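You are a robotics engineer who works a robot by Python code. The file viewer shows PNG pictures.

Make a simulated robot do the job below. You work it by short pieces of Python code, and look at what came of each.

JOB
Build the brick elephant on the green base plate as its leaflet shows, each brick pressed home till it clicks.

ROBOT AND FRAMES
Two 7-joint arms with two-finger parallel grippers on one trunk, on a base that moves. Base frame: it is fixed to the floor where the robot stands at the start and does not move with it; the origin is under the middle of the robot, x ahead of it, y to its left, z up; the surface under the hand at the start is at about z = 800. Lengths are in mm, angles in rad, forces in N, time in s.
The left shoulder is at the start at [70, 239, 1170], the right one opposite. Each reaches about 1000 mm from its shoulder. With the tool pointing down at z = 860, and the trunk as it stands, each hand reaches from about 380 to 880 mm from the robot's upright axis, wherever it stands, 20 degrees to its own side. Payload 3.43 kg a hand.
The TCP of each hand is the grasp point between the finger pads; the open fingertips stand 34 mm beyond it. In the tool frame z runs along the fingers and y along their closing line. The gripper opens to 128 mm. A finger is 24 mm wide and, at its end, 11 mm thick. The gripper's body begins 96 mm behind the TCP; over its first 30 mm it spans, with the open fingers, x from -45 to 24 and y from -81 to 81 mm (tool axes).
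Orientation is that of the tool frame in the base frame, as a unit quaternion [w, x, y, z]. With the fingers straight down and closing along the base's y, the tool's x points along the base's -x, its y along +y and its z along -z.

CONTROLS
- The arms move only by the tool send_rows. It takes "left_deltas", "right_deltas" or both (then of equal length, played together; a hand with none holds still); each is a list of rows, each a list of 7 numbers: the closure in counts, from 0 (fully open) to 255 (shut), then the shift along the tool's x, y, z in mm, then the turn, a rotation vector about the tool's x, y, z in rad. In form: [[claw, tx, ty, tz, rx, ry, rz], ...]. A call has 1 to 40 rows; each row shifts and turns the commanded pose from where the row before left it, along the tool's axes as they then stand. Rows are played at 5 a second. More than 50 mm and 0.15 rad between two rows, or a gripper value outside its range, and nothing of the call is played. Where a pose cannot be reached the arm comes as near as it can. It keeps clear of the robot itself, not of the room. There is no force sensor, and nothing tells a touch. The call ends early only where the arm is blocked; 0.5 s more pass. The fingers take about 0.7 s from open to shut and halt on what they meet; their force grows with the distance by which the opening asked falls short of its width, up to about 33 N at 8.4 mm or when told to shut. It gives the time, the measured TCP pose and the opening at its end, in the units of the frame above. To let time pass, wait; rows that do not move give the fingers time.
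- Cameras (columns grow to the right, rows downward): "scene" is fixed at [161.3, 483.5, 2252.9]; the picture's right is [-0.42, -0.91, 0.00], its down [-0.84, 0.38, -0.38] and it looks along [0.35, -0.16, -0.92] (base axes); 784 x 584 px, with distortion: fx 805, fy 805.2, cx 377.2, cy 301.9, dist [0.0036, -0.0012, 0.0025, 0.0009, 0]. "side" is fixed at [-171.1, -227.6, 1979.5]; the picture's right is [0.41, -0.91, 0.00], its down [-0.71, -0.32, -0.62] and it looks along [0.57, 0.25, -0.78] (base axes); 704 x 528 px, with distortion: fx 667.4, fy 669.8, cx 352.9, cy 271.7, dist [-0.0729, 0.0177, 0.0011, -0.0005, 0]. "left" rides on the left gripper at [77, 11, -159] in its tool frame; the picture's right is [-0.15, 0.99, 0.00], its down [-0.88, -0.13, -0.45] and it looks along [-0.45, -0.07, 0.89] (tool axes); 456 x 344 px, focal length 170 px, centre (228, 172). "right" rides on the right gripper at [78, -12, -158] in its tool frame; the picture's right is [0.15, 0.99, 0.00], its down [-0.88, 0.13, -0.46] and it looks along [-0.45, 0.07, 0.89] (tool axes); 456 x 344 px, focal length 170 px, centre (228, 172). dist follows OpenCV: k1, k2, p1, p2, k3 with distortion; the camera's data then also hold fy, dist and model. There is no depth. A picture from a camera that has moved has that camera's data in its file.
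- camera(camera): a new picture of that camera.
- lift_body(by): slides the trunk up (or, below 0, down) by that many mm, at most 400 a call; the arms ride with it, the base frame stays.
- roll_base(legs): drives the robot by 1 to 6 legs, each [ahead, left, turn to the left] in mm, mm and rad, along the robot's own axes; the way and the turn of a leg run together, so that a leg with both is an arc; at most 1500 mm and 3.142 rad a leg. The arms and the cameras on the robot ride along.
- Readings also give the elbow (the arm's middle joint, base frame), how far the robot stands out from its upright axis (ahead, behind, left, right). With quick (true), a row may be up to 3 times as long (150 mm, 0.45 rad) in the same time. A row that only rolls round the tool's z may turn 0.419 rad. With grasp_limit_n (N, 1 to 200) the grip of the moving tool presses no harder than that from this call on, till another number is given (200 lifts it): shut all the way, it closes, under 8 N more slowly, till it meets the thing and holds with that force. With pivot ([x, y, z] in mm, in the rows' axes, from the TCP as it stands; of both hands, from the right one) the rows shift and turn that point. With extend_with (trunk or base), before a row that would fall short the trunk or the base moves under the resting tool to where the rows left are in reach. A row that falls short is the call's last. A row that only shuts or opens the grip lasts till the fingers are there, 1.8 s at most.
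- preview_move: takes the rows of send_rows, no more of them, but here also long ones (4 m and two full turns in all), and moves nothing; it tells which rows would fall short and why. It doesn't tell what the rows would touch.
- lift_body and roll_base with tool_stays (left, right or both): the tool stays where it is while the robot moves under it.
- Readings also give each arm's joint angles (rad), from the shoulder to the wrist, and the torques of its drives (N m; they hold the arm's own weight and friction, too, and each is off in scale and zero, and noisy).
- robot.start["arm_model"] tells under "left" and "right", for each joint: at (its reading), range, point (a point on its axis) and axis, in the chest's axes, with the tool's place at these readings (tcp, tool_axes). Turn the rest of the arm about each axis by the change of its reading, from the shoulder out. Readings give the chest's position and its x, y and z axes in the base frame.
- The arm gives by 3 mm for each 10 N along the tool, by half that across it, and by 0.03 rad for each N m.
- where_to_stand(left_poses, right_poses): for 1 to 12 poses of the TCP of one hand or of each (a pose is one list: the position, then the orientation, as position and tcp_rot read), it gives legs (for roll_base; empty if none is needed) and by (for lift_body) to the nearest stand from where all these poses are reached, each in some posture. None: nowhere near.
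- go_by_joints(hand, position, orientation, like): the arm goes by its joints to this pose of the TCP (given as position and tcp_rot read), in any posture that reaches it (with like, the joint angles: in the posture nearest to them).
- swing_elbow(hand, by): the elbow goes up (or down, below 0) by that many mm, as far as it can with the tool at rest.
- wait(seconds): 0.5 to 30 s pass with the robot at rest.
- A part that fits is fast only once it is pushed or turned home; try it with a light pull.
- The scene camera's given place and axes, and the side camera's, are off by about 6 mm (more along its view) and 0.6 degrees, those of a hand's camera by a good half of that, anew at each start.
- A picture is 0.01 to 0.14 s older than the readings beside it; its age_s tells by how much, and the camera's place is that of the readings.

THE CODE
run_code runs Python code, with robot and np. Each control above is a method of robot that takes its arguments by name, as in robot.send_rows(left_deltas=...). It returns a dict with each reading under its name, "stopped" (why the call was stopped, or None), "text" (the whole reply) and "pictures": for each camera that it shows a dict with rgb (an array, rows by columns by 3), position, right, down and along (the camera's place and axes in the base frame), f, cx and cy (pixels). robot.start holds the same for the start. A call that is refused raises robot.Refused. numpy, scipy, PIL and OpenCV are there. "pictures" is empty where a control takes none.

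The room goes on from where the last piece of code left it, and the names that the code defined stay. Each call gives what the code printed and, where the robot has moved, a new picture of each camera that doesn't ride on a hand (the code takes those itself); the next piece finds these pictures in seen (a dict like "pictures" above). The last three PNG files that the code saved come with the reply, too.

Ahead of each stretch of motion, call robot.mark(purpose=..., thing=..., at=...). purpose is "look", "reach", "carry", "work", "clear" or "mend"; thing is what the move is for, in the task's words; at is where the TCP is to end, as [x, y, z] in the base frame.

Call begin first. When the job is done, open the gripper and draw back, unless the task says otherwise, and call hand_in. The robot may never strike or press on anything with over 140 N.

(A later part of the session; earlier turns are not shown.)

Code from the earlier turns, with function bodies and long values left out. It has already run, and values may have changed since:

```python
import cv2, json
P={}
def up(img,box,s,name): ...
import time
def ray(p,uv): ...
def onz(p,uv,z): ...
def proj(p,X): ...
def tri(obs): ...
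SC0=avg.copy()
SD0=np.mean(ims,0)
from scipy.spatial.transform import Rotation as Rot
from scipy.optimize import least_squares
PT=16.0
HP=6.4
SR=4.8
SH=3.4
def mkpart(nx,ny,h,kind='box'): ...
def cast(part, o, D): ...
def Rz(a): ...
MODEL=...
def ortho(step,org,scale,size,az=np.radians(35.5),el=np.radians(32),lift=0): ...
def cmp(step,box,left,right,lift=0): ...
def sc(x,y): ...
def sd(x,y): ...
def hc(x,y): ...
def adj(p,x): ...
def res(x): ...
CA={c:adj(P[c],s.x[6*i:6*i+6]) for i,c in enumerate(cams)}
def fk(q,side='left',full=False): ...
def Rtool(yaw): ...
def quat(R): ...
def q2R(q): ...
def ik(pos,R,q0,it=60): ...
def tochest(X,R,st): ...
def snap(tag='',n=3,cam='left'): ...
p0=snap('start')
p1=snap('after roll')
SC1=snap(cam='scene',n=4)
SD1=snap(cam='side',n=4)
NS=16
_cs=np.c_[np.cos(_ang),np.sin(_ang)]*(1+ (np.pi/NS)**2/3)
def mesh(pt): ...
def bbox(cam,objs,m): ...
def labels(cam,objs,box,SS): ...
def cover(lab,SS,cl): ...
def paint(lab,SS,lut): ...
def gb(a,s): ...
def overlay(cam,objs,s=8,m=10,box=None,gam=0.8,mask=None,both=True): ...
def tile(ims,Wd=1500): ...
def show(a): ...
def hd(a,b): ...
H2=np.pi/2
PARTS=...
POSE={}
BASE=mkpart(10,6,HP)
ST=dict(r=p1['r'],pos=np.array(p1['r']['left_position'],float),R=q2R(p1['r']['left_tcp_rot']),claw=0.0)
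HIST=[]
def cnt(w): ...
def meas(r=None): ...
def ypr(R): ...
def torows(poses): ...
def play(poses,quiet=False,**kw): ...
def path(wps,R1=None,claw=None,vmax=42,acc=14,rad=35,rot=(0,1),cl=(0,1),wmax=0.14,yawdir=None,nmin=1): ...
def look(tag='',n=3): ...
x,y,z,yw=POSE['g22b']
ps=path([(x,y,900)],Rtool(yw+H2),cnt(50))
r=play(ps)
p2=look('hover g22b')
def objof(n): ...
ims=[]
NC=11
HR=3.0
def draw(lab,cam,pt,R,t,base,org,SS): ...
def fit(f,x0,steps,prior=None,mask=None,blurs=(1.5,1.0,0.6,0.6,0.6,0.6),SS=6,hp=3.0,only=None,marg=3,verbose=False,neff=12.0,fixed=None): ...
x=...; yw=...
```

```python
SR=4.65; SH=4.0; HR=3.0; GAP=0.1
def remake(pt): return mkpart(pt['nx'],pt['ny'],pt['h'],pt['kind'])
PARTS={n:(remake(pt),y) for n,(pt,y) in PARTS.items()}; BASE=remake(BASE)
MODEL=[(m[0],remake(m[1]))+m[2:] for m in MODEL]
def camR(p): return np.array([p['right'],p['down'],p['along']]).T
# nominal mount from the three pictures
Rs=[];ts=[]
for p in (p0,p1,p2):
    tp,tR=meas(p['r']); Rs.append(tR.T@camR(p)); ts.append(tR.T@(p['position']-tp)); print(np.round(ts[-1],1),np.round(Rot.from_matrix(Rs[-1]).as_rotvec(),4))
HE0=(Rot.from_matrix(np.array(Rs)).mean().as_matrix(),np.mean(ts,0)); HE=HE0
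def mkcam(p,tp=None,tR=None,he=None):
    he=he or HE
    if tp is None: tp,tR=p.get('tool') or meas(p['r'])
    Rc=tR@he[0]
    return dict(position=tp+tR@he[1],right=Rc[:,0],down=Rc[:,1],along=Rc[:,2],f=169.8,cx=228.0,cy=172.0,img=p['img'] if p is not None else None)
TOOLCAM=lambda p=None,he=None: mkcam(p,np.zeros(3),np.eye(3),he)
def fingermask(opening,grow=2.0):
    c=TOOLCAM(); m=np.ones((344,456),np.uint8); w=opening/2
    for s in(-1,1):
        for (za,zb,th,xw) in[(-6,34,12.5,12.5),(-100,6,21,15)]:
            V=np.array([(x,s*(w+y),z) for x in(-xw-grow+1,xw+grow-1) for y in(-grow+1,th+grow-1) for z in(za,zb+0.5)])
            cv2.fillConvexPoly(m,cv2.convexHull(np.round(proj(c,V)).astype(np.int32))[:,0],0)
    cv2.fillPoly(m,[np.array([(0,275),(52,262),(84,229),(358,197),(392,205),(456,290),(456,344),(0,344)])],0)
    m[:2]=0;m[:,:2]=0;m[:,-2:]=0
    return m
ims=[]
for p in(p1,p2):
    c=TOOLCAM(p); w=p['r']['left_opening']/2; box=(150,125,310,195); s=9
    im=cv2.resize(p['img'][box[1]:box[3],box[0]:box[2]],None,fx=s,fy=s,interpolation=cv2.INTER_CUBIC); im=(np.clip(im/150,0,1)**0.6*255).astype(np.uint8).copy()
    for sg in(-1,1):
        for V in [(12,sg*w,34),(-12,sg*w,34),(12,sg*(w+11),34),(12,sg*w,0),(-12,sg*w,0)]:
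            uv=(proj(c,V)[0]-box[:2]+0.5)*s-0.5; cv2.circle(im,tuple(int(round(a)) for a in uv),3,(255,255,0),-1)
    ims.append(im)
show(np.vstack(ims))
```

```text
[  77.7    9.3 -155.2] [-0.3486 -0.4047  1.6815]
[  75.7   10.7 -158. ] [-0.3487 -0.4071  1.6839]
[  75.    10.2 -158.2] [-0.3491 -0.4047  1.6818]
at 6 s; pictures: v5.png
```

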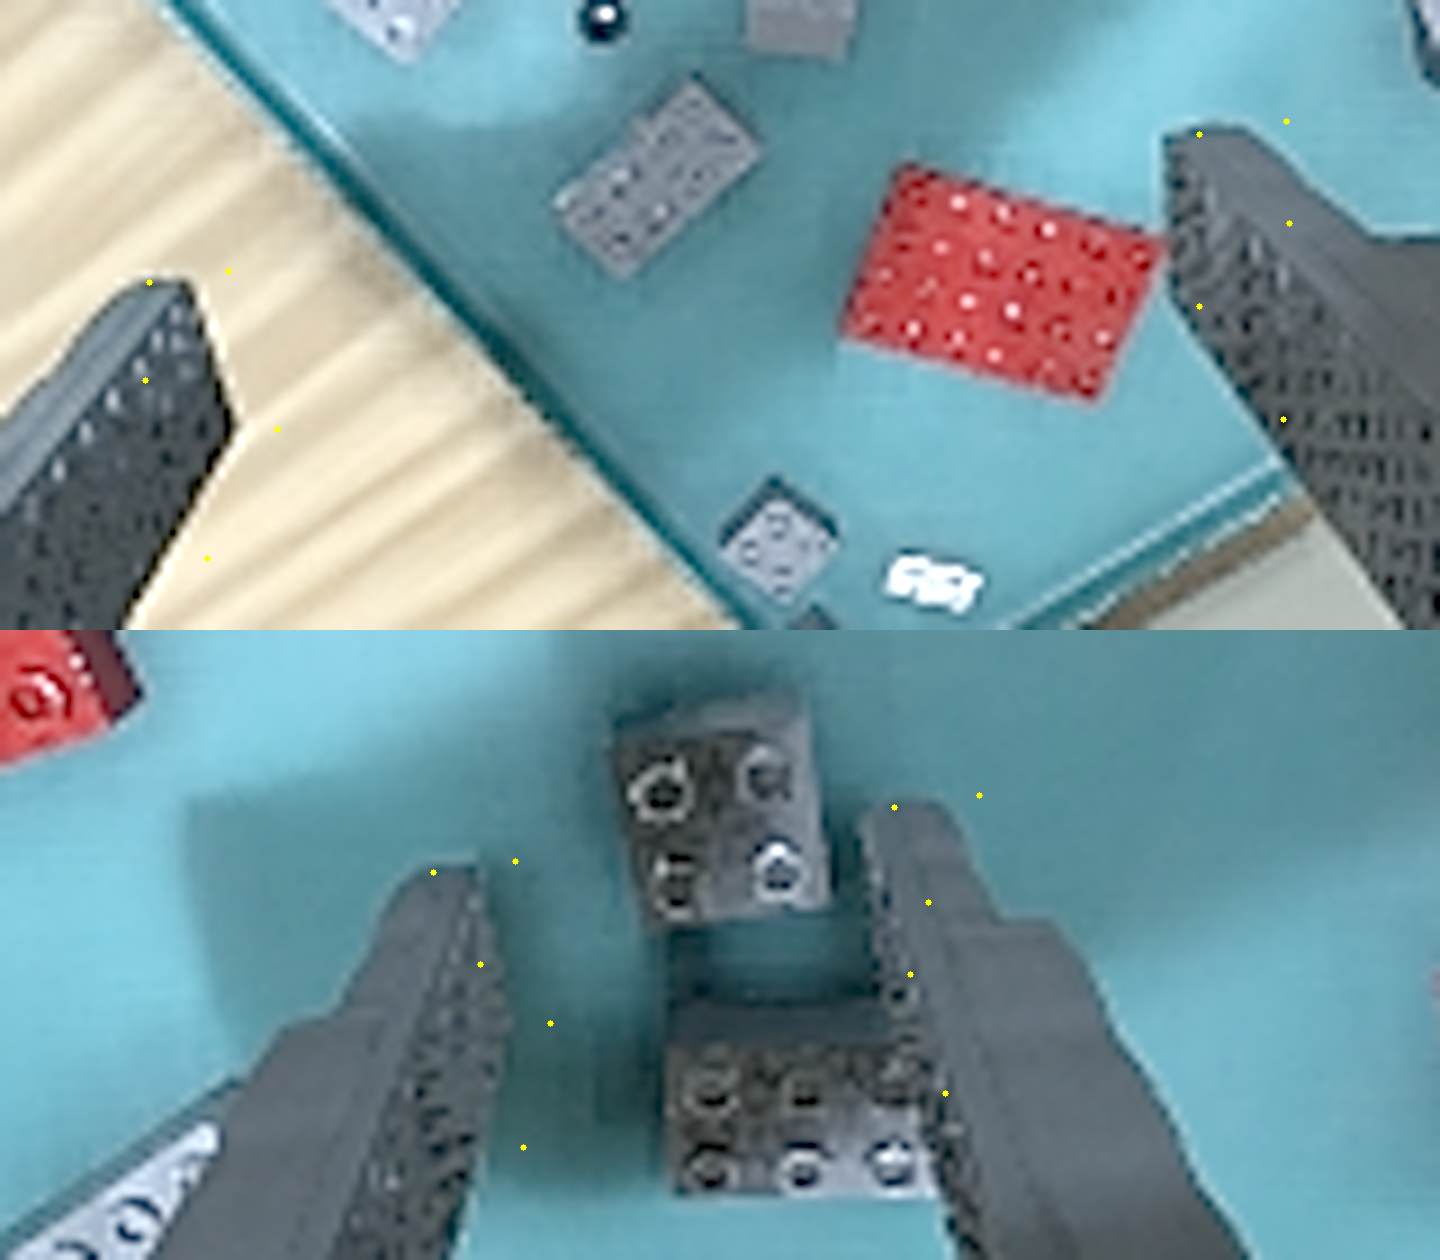

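```python
def zm(x,y,box=(150,125),s=9): return ((x+0.5)/s-0.5+box[0],(y+0.5)/s-0.5+box[1])
TIPS=[(1,-64.1,zm(188,281)),(-1,-64.1,zm(237,428)),(1,64.1,zm(1163,137)),(-1,64.1,zm(1166,289)),
      (1,-25.1,zm(475,232)),(-1,-25.1,zm(513,382)),(1,25.1,zm(858,185))]
def he_from(x): return (Rot.from_rotvec(x[3:6]).as_matrix()@HE0[0],HE0[1]+x[:3])
def tipres(he,w):
    c=TOOLCAM(None,he); return np.concatenate([(proj(c,(s*w,y,34))[0]-uv)/0.35 for s,y,uv in TIPS])
s=least_squares(lambda x:np.r_[tipres(he_from(x),x[6]),x[:3]/3.5,x[3:6]/0.006,(x[6]-11.5)/1],np.r_[np.zeros(6),11.5]); print(np.round(s.x,4),np.round(s.fun,1))
HE=he_from(s.x)
for n in POSE: POSE[n][2]=803.5 if n!='base' else 799
BASE=mkpart(10,6,HP)
OBS=[]
def visible(cam,n,mask,frac=0.9):
    o=objof(n); c=(o[2]-cam['position'])@cam['along']
    if c<50: return False
    uv=proj(cam,o[2])[0]; Hh,Ww=cam['img'].shape[:2]
    if not(8<uv[0]<Ww-8 and 8<uv[1]<Hh-8): return False
    if mask is None: return True
    box=bbox(cam,[o],0); lab=labels(cam,[o],box,1)>0
    return (mask[box[1]:box[3],box[0]:box[2]][lab]).mean()>frac
def observe(p,n,cam=None,mask=None,store=True,blurs=(2,1.5,1,.6,.6,.6,.6),sz=4):
    cam=cam or mkcam(p); pt,R,t=objof(n); yw=POSE[n][3]; h=np.array([0,0,pt['h']])
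    k=np.linalg.norm(t-cam['position'])/cam['f']
    f=lambda x:(cam,[(pt,Rz(x[3]),x[:3]-h)]); x0=np.r_[t+h,yw]
    x,cv,inf=fit(f,x0,[0.3*k,0.3*k,0.4*k,0.35*k/max(pt['a'],pt['b'])],prior=(x0,[15,15,sz,0.1 if pt['kind']!='round' else 1e-3]),blurs=blurs,mask=mask)
    Rc=camR(cam); d=x[:3]-cam['position']; rg=np.linalg.norm(d); d=d/rg; big=max(pt['a'],pt['b'])
    Cs=np.zeros((4,4)); Cs[:3,:3]=(0.12*k)**2*np.eye(3)+np.outer(d,d)*(rg*0.25*k/big)**2; Cs[3,3]=(0.1*k/big)**2+(1 if pt['kind']=='round' else 0)
    o=dict(p=p,n=n,pc=Rc.T@(x[:3]-cam['position']),ex=Rc.T@Rz(x[3])[:,0],W=np.linalg.inv(np.linalg.cholesky(cv+Cs)),r2=inf['r2'],x=x,f=f,h=pt['h'])
    if store: OBS.append(o)
    return o
FIX={'scene':dict(CA['scene']),'side':dict(CA['side'])}
pscn=dict(img=SC0,fix='scene'); pscn1=dict(img=SC1['img'],fix='scene'); psd=dict(img=SD0,fix='side'); psd1=dict(img=SD1['img'],fix='side')
ims=[];t0=time.time()
for p,ns in[(pscn,[n for n in PARTS]),(pscn1,['base']),(psd,['base','g22a','g22b','g22c','g22d','orange','redbr','g24a','g24b','g24c','p6','p3a','s24','s22b','blkA','blkB']),(psd1,['redpl','white','g12','g22e','p3b','s22a'])]:
    cam=dict(FIX[p['fix']]);cam['img']=p['img']
    for n in ns:
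        o=observe(p,n,cam,blurs=(1.5,1,1,.6,.6,.6),sz=6); print(n,round(o['r2'],2),end=', ')
    print(time.time()-t0)
for p in(p0,p1,p2):
    cam=mkcam(p); mk=fingermask(p['r']['left_opening'])
    for n in POSE:
        if visible(cam,n,mk):
            o=observe(p,n,cam,mk); print(n,round(o['r2'],2),end=', '); ims.append(overlay(*o['f'](o['x']),s=4,m=3,both=False))
    print(time.time()-t0)
show(tile(ims))
```

```text
[-1.5408  4.0649  1.4551 -0.0053 -0.0009  0.0044 10.8046] [ 0.3 -0.4 -0.2 -1.5  0.  -0.4 -0.1  1.   0.6  1.7 -0.6  0.8  0.  -1.3 -0.4  1.2  0.4 -0.9 -0.2  0.7 -0.7]
g22a 0.92, g22b 0.91, g22c 0.84, g22d 0.85, g22e 0.83, orange 0.76, redbr 0.85, g24a 0.87, g24b 0.9, g24c 0.88, p6 0.93, p3a 0.87, p3b 0.92, g12 0.68, white 0.96, redpl 0.87, s24 0.9, s22a 0.91, s22b 0.88, blkA 0.96, blkB 0.96, 7.729238510131836
base 0.76, 9.298277139663696
base 0.86, g22a 0.9, g22b 0.88, g22c 0.79, g22d 0.74, orange 0.76, redbr 0.86, g24a 0.89, g24b 0.85, g24c 0.87, p6 0.92, p3a 0.92, s24 0.9, s22b 0.91, blkA 0.96, blkB 0.95, 16.35353374481201
redpl 0.86, white 0.94, g12 0.59, g22e 0.79, p3b 0.91, s22a 0.92, 18.304783582687378
g22a 0.86, g22b 0.8, g22c 0.79, redbr 0.91, g24b 0.86, g24c 0.89, blkA 0.95, blkB 0.92, base 0.78, 21.797500371932983
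g22a 0.88, g22b 0.9, g22c 0.43, g22d 0.77, g22e 0.8, orange 0.79, redbr 0.88, g24a 0.88, g24b 0.85, g24c 0.84, p6 0.82, p3a 0.89, g12 0.34, white 0.94, redpl 0.85, s22a 0.9, s22b 0.91, blkA 0.92, blkB 0.89, 28.756306648254395
g22a 0.71, g22b 0.57, g22c 0.82, redbr 0.31, p6 0.87, p3a 0.91, s24 0.84, blkA 0.85, 33.03894329071045
at 6 s; pictures: v6.png
```

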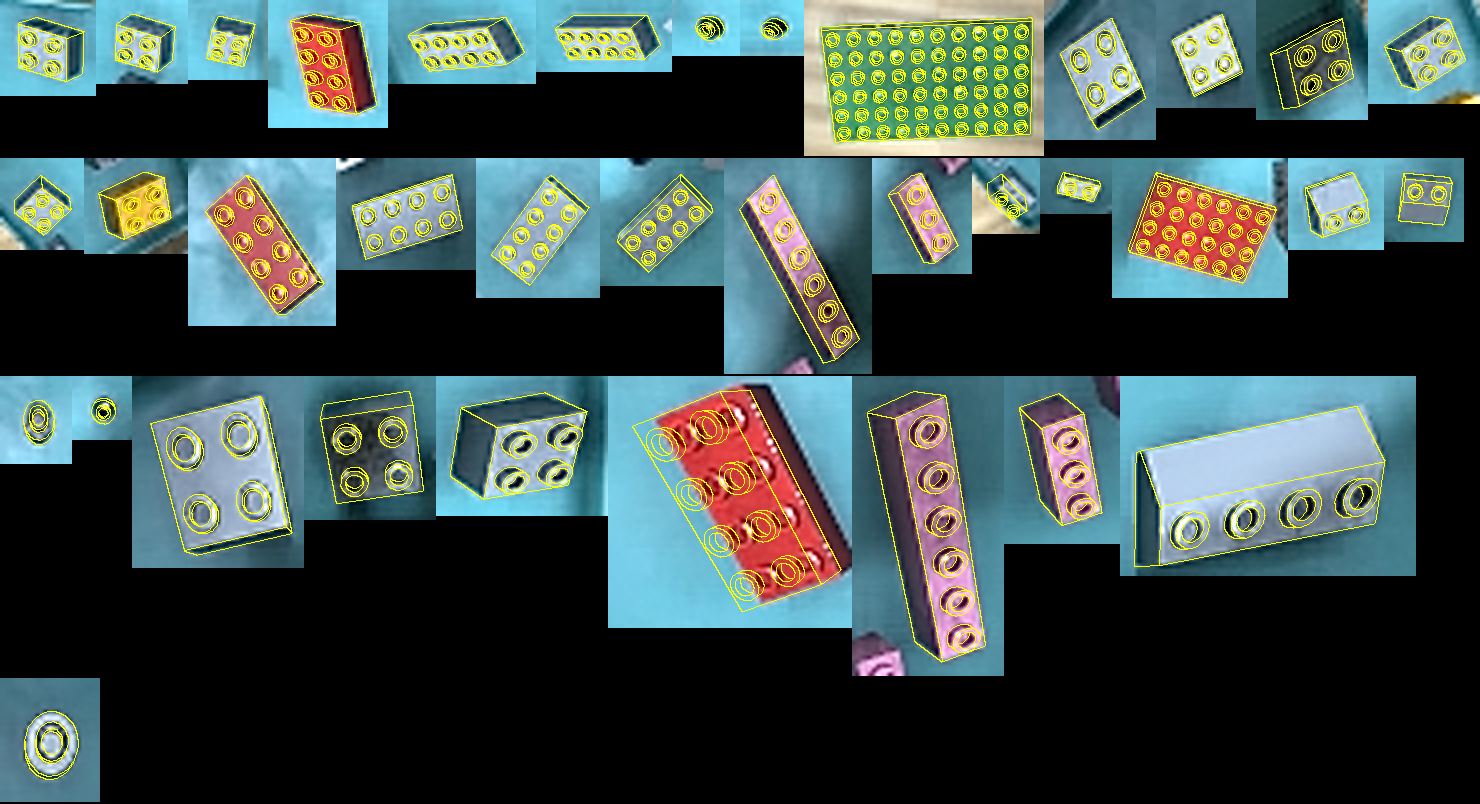

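```python
from scipy.sparse import lil_matrix
CAL={}
def bundle(verbose=True,fixscale=None):
    global HE,FIX
    obs=[o for o in OBS if o['r2']>0.45 or o.get('keep')]
    pics=[];
    for o in obs:
        if 'fix' not in o['p'] and not any(o['p'] is q for q in pics): pics.append(o['p'])
    ns=sorted({o['n'] for o in obs}); npz=len(pics)
    # layout: he6, w, scale, ztray, zbase, scene6, side6, pics, parts
    i_p=22; i_n=i_p+6*npz; isbase=lambda n:n.startswith('base')
    x0=np.zeros(i_n+3*len(ns)); x0[:3]=HE[1]-HE0[1]; x0[3:6]=Rot.from_matrix(HE[0]@HE0[0].T).as_rotvec(); x0[6]=11; x0[8]=POSE['g22a'][2]; x0[9]=POSE['base'][2]
    for i,n in enumerate(ns): x0[i_n+3*i:i_n+3*i+3]=POSE[n][[0,1,3]]
    ip=np.array([npz+['scene','side'].index(o['p']['fix']) if 'fix' in o['p'] else [q is o['p'] for q in pics].index(True) for o in obs]); io=np.array([ns.index(o['n']) for o in obs])
    PC=np.array([o['pc'] for o in obs]); EX=np.array([o['ex'] for o in obs]); WW=np.array([o['W'] for o in obs]); HH=np.array([o['h'] for o in obs]); IB=np.array([isbase(o['n']) for o in obs])
    TP=np.array([meas(p['r'])[0] for p in pics]); TR=np.array([meas(p['r'])[1] for p in pics])
    def cams_(x):
        he=he_from(x); d=x[i_p:i_n].reshape(-1,6); tR=Rot.from_rotvec(d[:,3:]).as_matrix()@TR; tp=TP+d[:,:3]
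        F=[adj(P[c],x[10+6*i:16+6*i]) for i,c in enumerate(['scene','side'])]
        return np.vstack([tp+tR@he[1]]+[f['position'] for f in F]),np.concatenate([tR@he[0],[camR(f) for f in F]]),tp,tR,F
    def ores(x):
        cp,cR,_,_,_=cams_(x); Q=x[i_n:].reshape(-1,3)[io]
        Xw=cp[ip]+np.einsum('nij,nj->ni',cR[ip],PC)*(1+x[7]); ew=np.einsum('nij,nj->ni',cR[ip],EX)
        dy=(np.arctan2(ew[:,1],ew[:,0])-Q[:,2]+np.pi)%(2*np.pi)-np.pi
        return np.c_[Xw[:,:2]-Q[:,:2],Xw[:,2]-np.where(IB,x[9],x[8])-HH,dy]
    def res(x):
        r=np.einsum('nij,nj->ni',WW,ores(x)); n2=(r**2).sum(1,keepdims=True); r=r*np.sqrt(np.log1p(n2/9)*9/(n2+1e-12))
        d=x[i_p:i_n].reshape(-1,6)/[.55,.55,.55,.0013,.0013,.0013]
        return np.r_[r.ravel(),d.ravel(),tipres(he_from(x),x[6]),x[:3]/3.5,x[3:6]/0.006,(x[6]-11.5)/1,(x[7]-(fixscale or 0))/(0.02 if fixscale is None else 1e-4),x[10:22]/([6]*3+[.01]*3+[6]*3+[.01]*3)]
    s=least_squares(res,x0,x_scale='jac'); x=s.x; sdv=np.sqrt(np.diag(np.linalg.inv(s.jac.T@s.jac)))
    HE=he_from(x); cp,cR,tp,tR,F=cams_(x); FIX={'scene':F[0],'side':F[1]}
    for p,a,b in zip(pics,tp,tR): p['tool']=(a,b)
    for n in POSE: POSE[n][2]=x[9] if isbase(n) else x[8]
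    for i,n in enumerate(ns): POSE[n][[0,1,3]]=x[i_n+3*i:i_n+3*i+3]; CAL[n]=sdv[i_n+3*i:i_n+3*i+3]
    if verbose:
        print('he',np.round(HE[1],2),np.round(x[3:6],4),'sd',np.round(sdv[:6],4)); print('w,scale,ztray,zbase',np.round(x[6:10],4),np.round(sdv[6:10],4),'cost',round(2*s.cost),len(s.fun)-len(x))
        print('pic offsets',np.round(x[i_p:i_n].reshape(-1,6)[-5:],4))
    return obs,ores(x)
obs,E=bundle()
OBS=[o for o in OBS if o['p'] is not p2 and o['n']!='base']
for n in ['g22a','g22b','g22c','redbr','p6','p3a','s24','blkA']:
    o=observe(p2,n,None,fingermask(50.2),blurs=(1,.6,.6,.6,.6),sz=3); print(n,round(o['r2'],2),end=', ')
for p in(pscn1,psd,p0):
    cam=mkcam(p) if p is p0 else dict(FIX[p['fix']],img=p['img'])
    o=observe(p,'base',cam,blurs=(1,.6,.6,.6,.6,.6,.6),sz=15); print(np.round(o['x'],2),o['r2'])
obs,E=bundle()
for o,e in zip(obs,E):
    if o['p'] is p2 or o['n']=='base': print(o['n'],np.round(e,3))
for n in POSE: print(n,np.round(POSE[n],3),np.round(CAL[n],3))
```

```text
he [  74.68   13.86 -155.57] [-0.0066 -0.0015  0.0044] sd [0.4306 0.3568 0.5932 0.0014 0.0018 0.0017]
w,scale,ztray,zbase [ 10.7987   0.0005 801.4453 796.4137] [0.1719 0.0029 1.0073 1.3326] cost 100 254
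pic offsets [[-0.0553  0.1258 -0.3449  0.0011  0.0004  0.0003]
 [ 0.1025 -0.3127 -0.4519 -0.0013  0.0004 -0.0004]
 [-0.0957  0.19    0.7145  0.0003 -0.      0.    ]]
g22a 0.82, g22b 0.6, g22c 0.83, redbr 0.84, p6 0.87, p3a 0.91, s24 0.84, blkA 0.84, [632.24 353.98 793.67  -1.68] 0.7683815273516816
[635.93 359.26 793.5   -1.68] 0.8620569888899778
[632.46 354.52 795.52  -1.68] 0.7790680141884769
he [  74.64   13.85 -155.57] [-0.0066 -0.0013  0.0042] sd [0.4278 0.351  0.5929 0.0013 0.0018 0.0017]
w,scale,ztray,zbase [ 10.7973  -0.0004 801.1489 795.8708] [0.1718 0.0028 0.9908 1.3196] cost 100 258
pic offsets [[-0.0449  0.218  -0.3787  0.0013  0.0003  0.0002]
 [ 0.1688 -0.2917 -0.5516 -0.0013  0.0003 -0.0006]
 [-0.1622  0.0716  0.852   0.0001  0.0003  0.0004]]
g22a [-0.157 -0.007 -1.255  0.001]
g22b [ 0.051 -0.046 -0.387 -0.003]
g22c [ 0.319  0.066 -0.279  0.   ]
redbr [-0.324 -0.933 -2.078  0.001]
p6 [-0.429 -0.305  0.643  0.   ]
p3a [-1.744 -0.532  2.099  0.   ]
s24 [-0.393  0.146  0.156  0.003]
blkA [-0.125  0.342 -2.826  0.   ]
base [ 2.393 -0.78  -7.975 -0.   ]
base [ 5.997  4.202 -8.502  0.   ]
base [ 2.716 -0.165 -6.631 -0.001]
g22a [492.575  42.22  801.149  -2.038] [0.522 0.508 0.007]
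g22b [602.622   5.955 801.149  -2.08 ] [0.55  0.54  0.009]
g22c [775.973 164.178 801.149  -2.035] [0.835 0.641 0.011]
g22d [915.852 121.961 801.149  -1.846] [1.01  0.833 0.014]
g22e [ 818.978 -231.774  801.149   -1.625] [0.911 1.005 0.014]
orange [971.41  103.883 801.149  -2.008] [1.107 0.919 0.015]
redbr [496.246 -63.275 801.149  -1.914] [0.535 0.598 0.004]
g24a [659.203  -9.509 801.149  -0.645] [0.614 0.595 0.006]
g24b [ 603.647 -131.256  801.149   -0.056] [0.615 0.692 0.005]
g24c [ 701.223 -147.592  801.149   -0.154] [0.701 0.772 0.006]
p6 [682.824 131.836 801.149   4.481] [0.667 0.545 0.003]
p3a [734.015  88.438 801.149   4.45 ] [0.722 0.589 0.006]
p3b [903.978 -34.024 801.149   4.638] [0.968 0.891 0.009]
g12 [ 865.936 -260.919  801.149    4.492] [1.088 1.136 0.026]
white [ 879.425 -213.794  801.149   -1.196] [0.989 1.047 0.014]
redpl [ 820.208 -109.924  801.149   -2.774] [0.838 0.848 0.004]
s24 [599.22  164.103 801.149  -3.631] [0.62  0.527 0.005]
s22a [877.495  46.807 801.149  -3.71 ] [0.923 0.807 0.013]
s22b [705.109 -76.644 801.149  -1.022] [0.678 0.693 0.012]
blkA [513.081  83.676 801.149   0.001] [0.546 0.503 0.47 ]
blkB [ 657.86  -118.258  801.149    0.001] [0.667 0.73  0.566]
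base [629.658 354.883 795.871  -1.679] [0.933 0.642 0.003]
at 6 s; pictures: none, as the robot has not moved
```

```python
def setbias(tool):
    ST['b']=tool[0]-ST['pos']; ST['bR']=tool[1]@ST['R'].T
def C(p): return np.array(p,float)-ST['b']
def CR(R): return ST['bR'].T@R
setbias(p2['tool']); print(ST['b'],Rot.from_matrix(ST['bR']).as_rotvec())
x,y,z,yw=POSE['g22b']; tgt=np.array([x,y,801.5+7.5+34])
robot.mark(purpose='reach',thing='grey 2x2 brick',at=tgt.tolist())
r=play(path([C(tgt+[0,0,28]),C(tgt)],CR(Rtool(yw+H2)),vmax=22,acc=9,rot=(0,0.6)))
p3=look('at g22b'); mk=fingermask(p3['r']['left_opening']); ims=[]
for n in POSE:
    if visible(mkcam(p3),n,mk,0.8):
        o=observe(p3,n,None,mk,blurs=(1.5,1,.6,.6,.6),sz=3); print(n,round(o['r2'],2),end=', '); ims.append(overlay(*o['f'](o['x']),s=5,m=3,both=False,mask=mk))
obs,E=bundle(); show(tile(ims))
print(p3['tool'][0],p3['tool'][0]-ST['pos'],POSE['g22b'],ypr(p3['tool'][1]))
up(p3['img'].astype(np.uint8),(0,0,456,344),3,'a.png')
```

```text
[-1.08149466  1.18645092 -0.44795582] [ 0.00112533  0.00420075 -0.00172946]
t=7.3 n=5 cmd=[603.7   4.8 843.4] meas=[603.4   4.3 843.7] err=[-0.3 -0.5  0.3] rerr=[ 0.001  0.002 -0.004] yaw=-0.512 open=50.2 chest=1171.0 stop=None
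g22a 0.91, g22b 0.56, g22c 0.82, redbr 0.86, p6 0.85, s24 0.84, blkA 0.87, he [  74.86   14.04 -155.49] [-0.0057 -0.0025  0.0044] sd [0.3966 0.3231 0.5899 0.0012 0.0016 0.0017]
w,scale,ztray,zbase [ 10.8044  -0.0006 801.2511 795.9684] [0.1719 0.0026 0.8566 1.216 ] cost 111 286
pic offsets [[ 0.0096  0.0882 -0.4732  0.0014  0.0004  0.0002]
 [ 0.3443 -0.4068 -0.4117 -0.0013 -0.     -0.0007]
 [ 0.1376 -0.3579  1.0016  0.0001  0.0001  0.0003]
 [-0.5329  0.6723 -0.1993 -0.0003  0.0005  0.0001]]
[602.86714243   4.97233682 843.50065274] [-0.83588494  0.2037547   0.05269691] [602.96672266   5.39193471 801.25111026  -2.07818247] (np.float64(-0.5116674778274328), array([-0.00075954, -0.00142596]))
at 7 s; pictures: scene, side, v7.png, a.png
```

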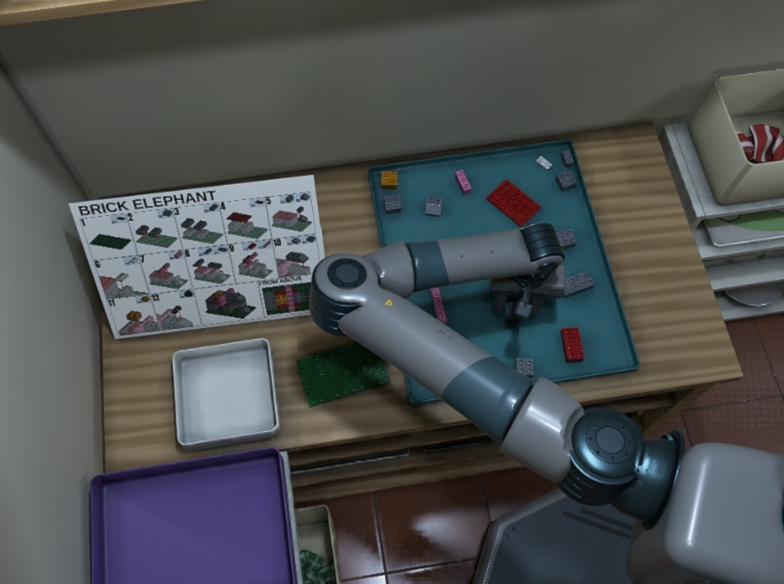

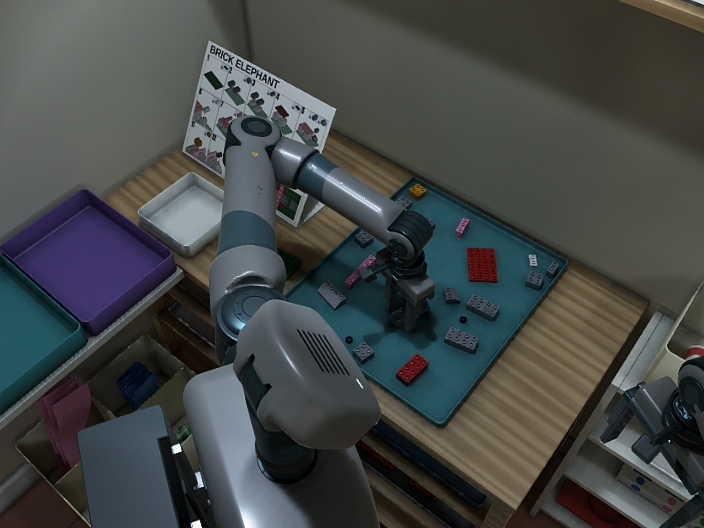

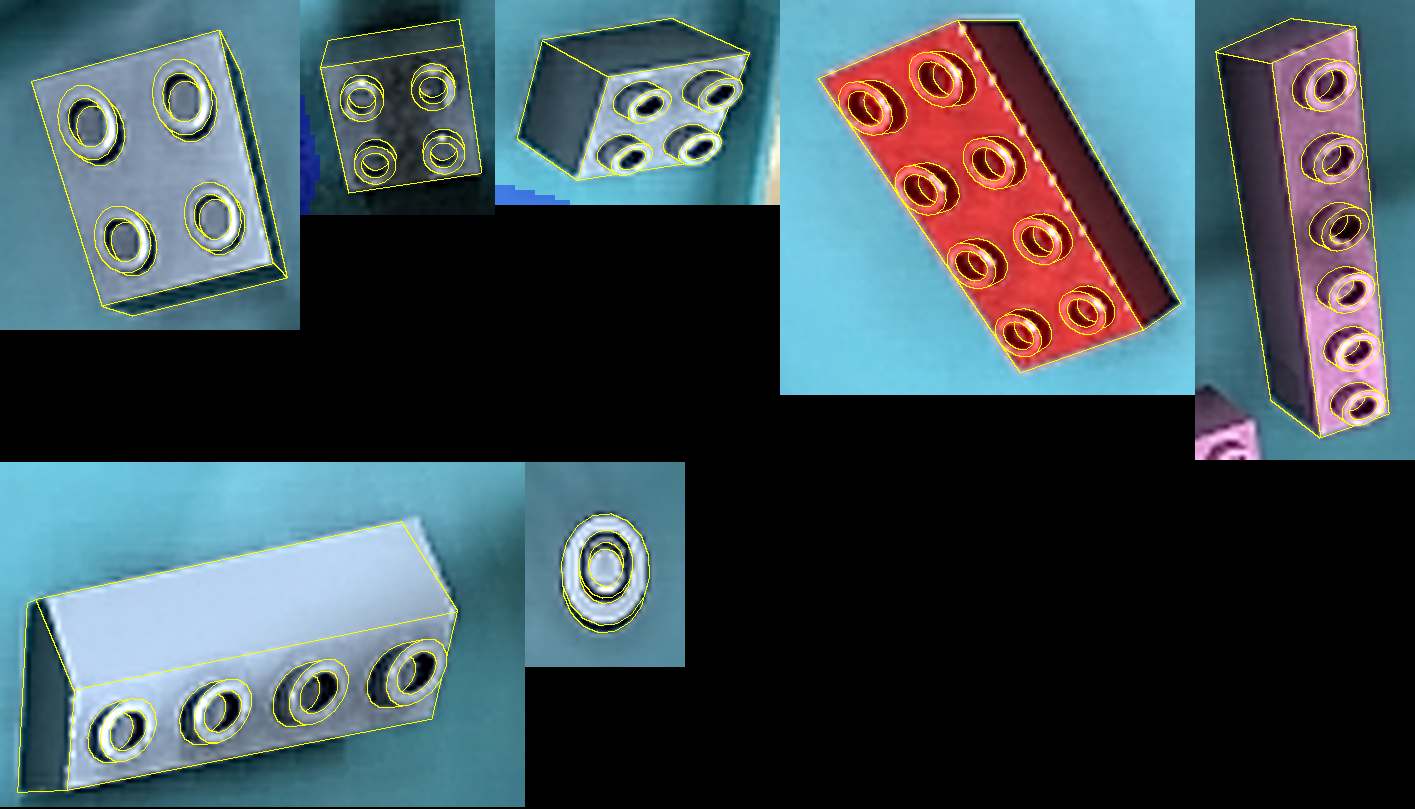

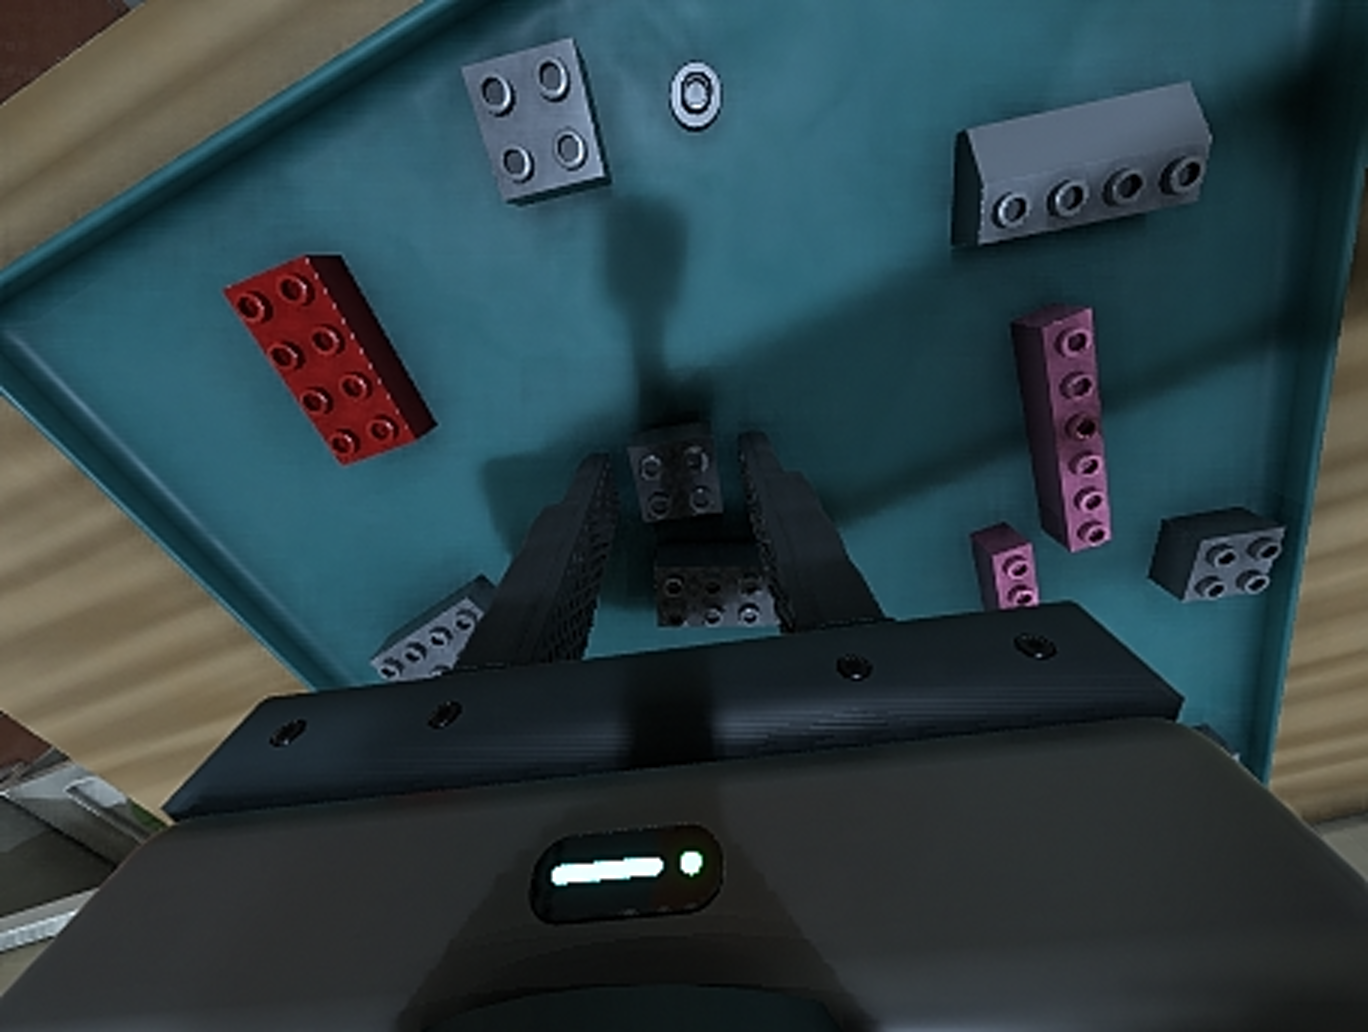

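```python
MD={m[0]:m for m in MODEL}
BN='base'
def place(nm):
    _,pt,u,v,lv,yw,_,_=MD[nm]; x,y,z,a=POSE[BN]
    return np.array([x,y,z+HP+lv*HP])+Rz(a)@[(u-5)*PT,(v-3)*PT,0],a+yw
def grip(c=255,**kw): return play([(ST['pos'],ST['R'],c)],**kw)
r=grip()
p4=look('gripped g22b')
t,a=place('legB'); print(t,a)
hov=t+[0,0,42+18]
robot.mark(purpose='carry',thing='grey 2x2 brick',at=(t+[0,0,42]).tolist())
ps=path([np.r_[ST['pos'][:2],900],C([*hov[:2],900]),C(hov)],CR(Rtool(a+H2)),rot=(0.15,0.85))
print(robot.preview_move(left_deltas=torows(ps))['text'])
r=play(ps); print(r['text'])
p5=look('over legB')
up(p5['img'].astype(np.uint8),(0,0,456,344),3,'a.png')
```

```text
t=8.2 n=1 cmd=[603.7   4.8 843.4] meas=[603.2   4.2 843.7] err=[-0.5 -0.6  0.3] rerr=[ 0.001  0.004 -0.004] yaw=-0.512 open=30.1 chest=1171.0 stop=None
[652.85592706 416.29373382 802.36836138] -1.6791472776216885
every row is in reach
t=11.7 n=15 cmd=[653.9 415.1 862.8] meas=[653.4 416.5 861.9] err=[-0.5  1.4 -0.9] rerr=[0.005 0.004 0.001] yaw=-0.106 open=30.1 chest=1166.9 stop=None
clock: 11.7
left_position: [653.4, 416.5, 861.9]
left_tcp_rot: [0.0, 0.053, 0.999, 0.002]
left_opening: 30.1
left_joint angles: [1.51, 2.201, -1.747, 1.925, 1.522, -1.344, 0.389]
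left_joint torques: [-4.48, 1.65, 8.81, -0.61, -0.12, -0.05, 0.05]
left_elbow: [344.1, 543.6, 1176.6]
right_position: [297.8, -453.1, 1129.2]
right_tcp_rot: [-0.001, 0.374, 0.927, 0.0]
right_opening: 128.0
right_joint angles: [1.728, 0.59, -1.201, 1.976, -1.255, 1.93, -1.674]
right_joint torques: [25.1, -0.42, 8.1, -3.32, 0.05, 0.05, 0.23]
right_elbow: [38.4, -630.9, 1238.9]
left joints allow a turn about the tool's z of: [3.316, -2.618]
trunk travel left (down, up): [-650.0, 290.0]
robot x, y, heading: [40.4, -1.4, -0.767]
stands out: [548.0, 299.0, 793.0, 529.0]
chest position: [41.0, -0.4, 1166.9]
chest axes: [[0.7188, -0.6952, -0.002], [0.6952, 0.7188, -0.0015], [0.0025, -0.0003, 1.0]]
at 12 s; pictures: scene, side, a.png
```

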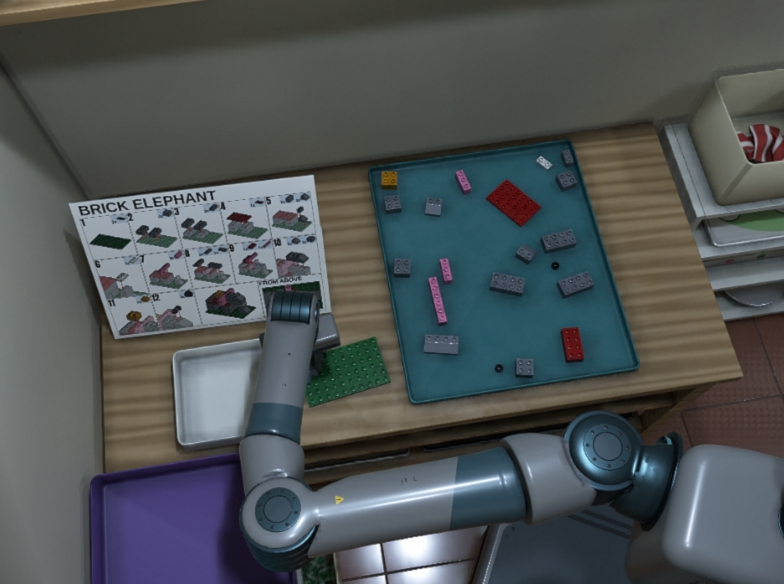

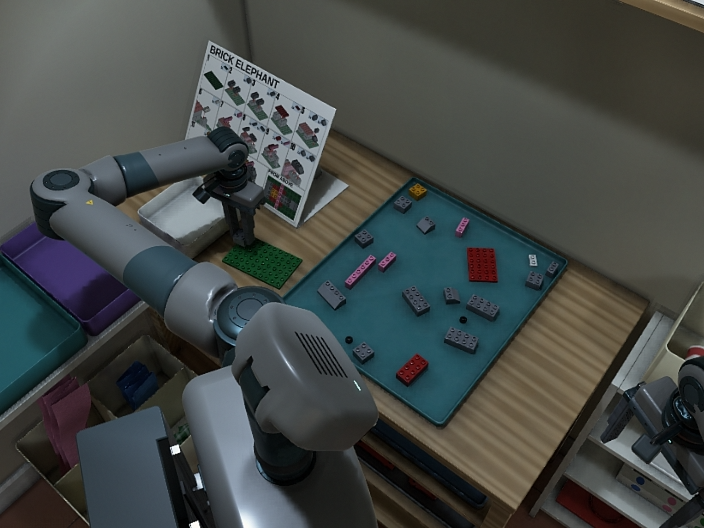

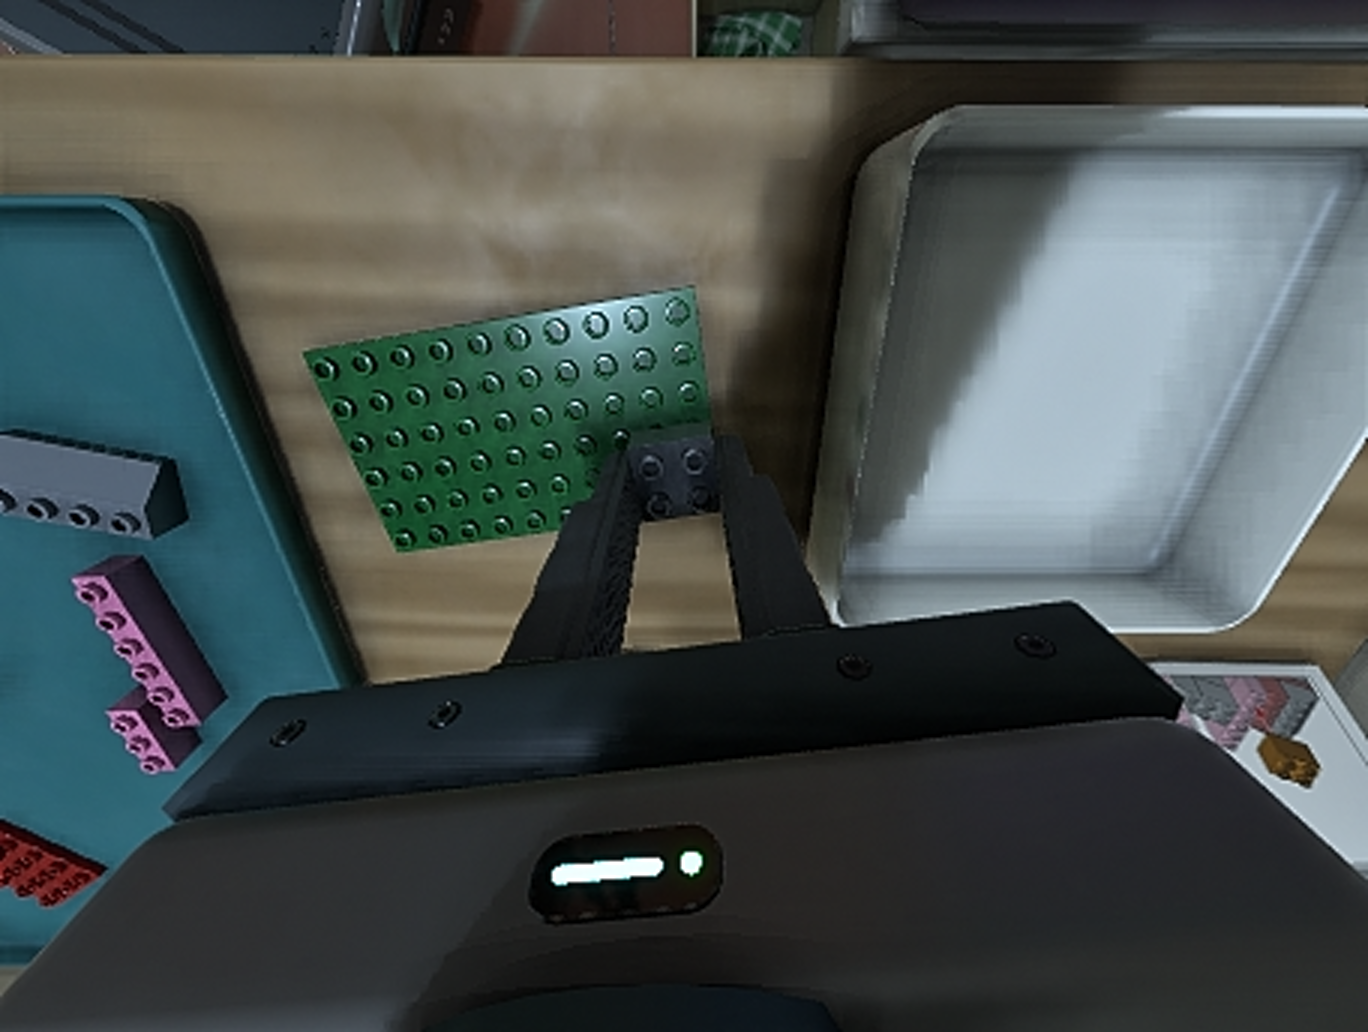

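```python
GONE={'g22b'}
RT0=np.diag([-1.,1,-1])
def heldobj(pt,g):
    # g: x,y offset of part centre in upright tool axes (Rtool(0) frame), drop of its bottom below the TCP, yaw, tilt about closing line, tilt about the other
    R=RT0@Rot.from_rotvec([g[5] if len(g)>5 else 0,g[4] if len(g)>4 else 0,0]).as_matrix()@Rz(g[3]); top=RT0@np.array([g[0],g[1],-g[2]+pt['h']])
    return (pt,R,top-R@[0,0,pt['h']])
def maskout(mk,cam,objs,grow=2):
    lab=labels(cam,objs,(0,0,456,344),1)>0
    return mk&(cv2.dilate(lab.astype(np.uint8),np.ones((2*grow+1,)*2,np.uint8))==0)
def fitheld(p,pt,g0,sd_=(2,1,0.5,0.02,0.01),blurs=(1.5,1,.6,.6,.6,.6),grow=1.0):
    c=TOOLCAM(p); mk=fingermask(p['r']['left_opening']+1.5,grow)
    f=lambda g:(c,[heldobj(pt,g)])
    g,cv,inf=fit(f,g0,[0.3,0.3,0.5,0.3/max(pt['a'],pt['b']),0.04][:len(g0)],prior=(g0,sd_),mask=mk,blurs=blurs,SS=8)
    return g,np.sqrt(np.diag(cv)),inf['r2'],overlay(*f(g),s=10,m=6,mask=mk)
pt=PARTS['g22b'][0]; ims=[]
for p in(p4,p5):
    g,sg,r2,im=fitheld(p,pt,[0,0,42.2,-H2,0]); print(np.round(g,3),np.round(sg,3),r2); ims.append(im)
show(tile(ims))
mk=maskout(fingermask(31),TOOLCAM(p5),[heldobj(pt,g)])
cam=mkcam(p5); _,R,t=objof('base'); yw=POSE['base'][3]
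def f(x):
    q=mkpart(10,6,x[6]); q['a']+=x[7];q['b']+=x[7]; q['sh']=x[8]
    Rr=Rot.from_rotvec([x[4],x[5],0]).as_matrix()@Rz(x[3]); return (cam,[(q,Rr,x[:3]-Rr@[0,0,x[6]])])
x0=[t[0],t[1],t[2]+HP,yw,0,0,4,0,4]
x,cv,inf=fit(f,x0,[.4,.4,.5,.006,.01,.01,.8,.3,.5],prior=(x0,[5,5,5,.05,.01,.01,3,1,1]),mask=mk,blurs=(1.5,1,1,.6,.6,.6,.6,.6),verbose=True)
print(np.round(np.sqrt(np.diag(cv)),3),inf['r2'])
show(overlay(*f(x),s=8,m=4,mask=mk,both=False))
```

```text
[-0.058  0.082 42.22  -1.57  -0.006] [0.274 0.217 0.479 0.012 0.009] 0.3948213720157153
[-0.183 -0.096 42.258 -1.567  0.002] [0.294 0.283 0.483 0.014 0.01 ] 0.32999516529521666
[630.74  355.648 802.344  -1.674   0.     -0.002   6.813  -0.385   4.951] [2.16 2.16 8.73]
[630.555 355.448 802.397  -1.674  -0.004  -0.006   8.675  -0.17    4.179] [2.12 2.12 8.54]
[630.512 355.523 802.53   -1.674  -0.004  -0.007   6.288  -0.356   4.293] [2.04 2.04 8.22]
[630.54  355.447 802.943  -1.675  -0.001  -0.006   6.99   -0.281   3.843] [ 3.25  3.25 13.23]
[630.53  355.494 803.156  -1.675   0.     -0.005   8.309  -0.323   3.697] [ 3.17  3.17 12.9 ]
[630.535 355.494 803.175  -1.676   0.001  -0.004   8.05   -0.31    3.679] [ 3.17  3.17 12.87]
[630.543 355.48  803.116  -1.676   0.     -0.004   8.261  -0.299   3.728] [ 3.17  3.17 12.86]
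[630.542 355.477 803.118  -1.676   0.     -0.004   8.008  -0.307   3.726] [ 3.16  3.16 12.86]
[0.059 0.099 0.262 0.001 0.002 0.002 2.552 0.105 0.235] 0.6639127101419133
at 12 s; pictures: v8.png, v9.png
```

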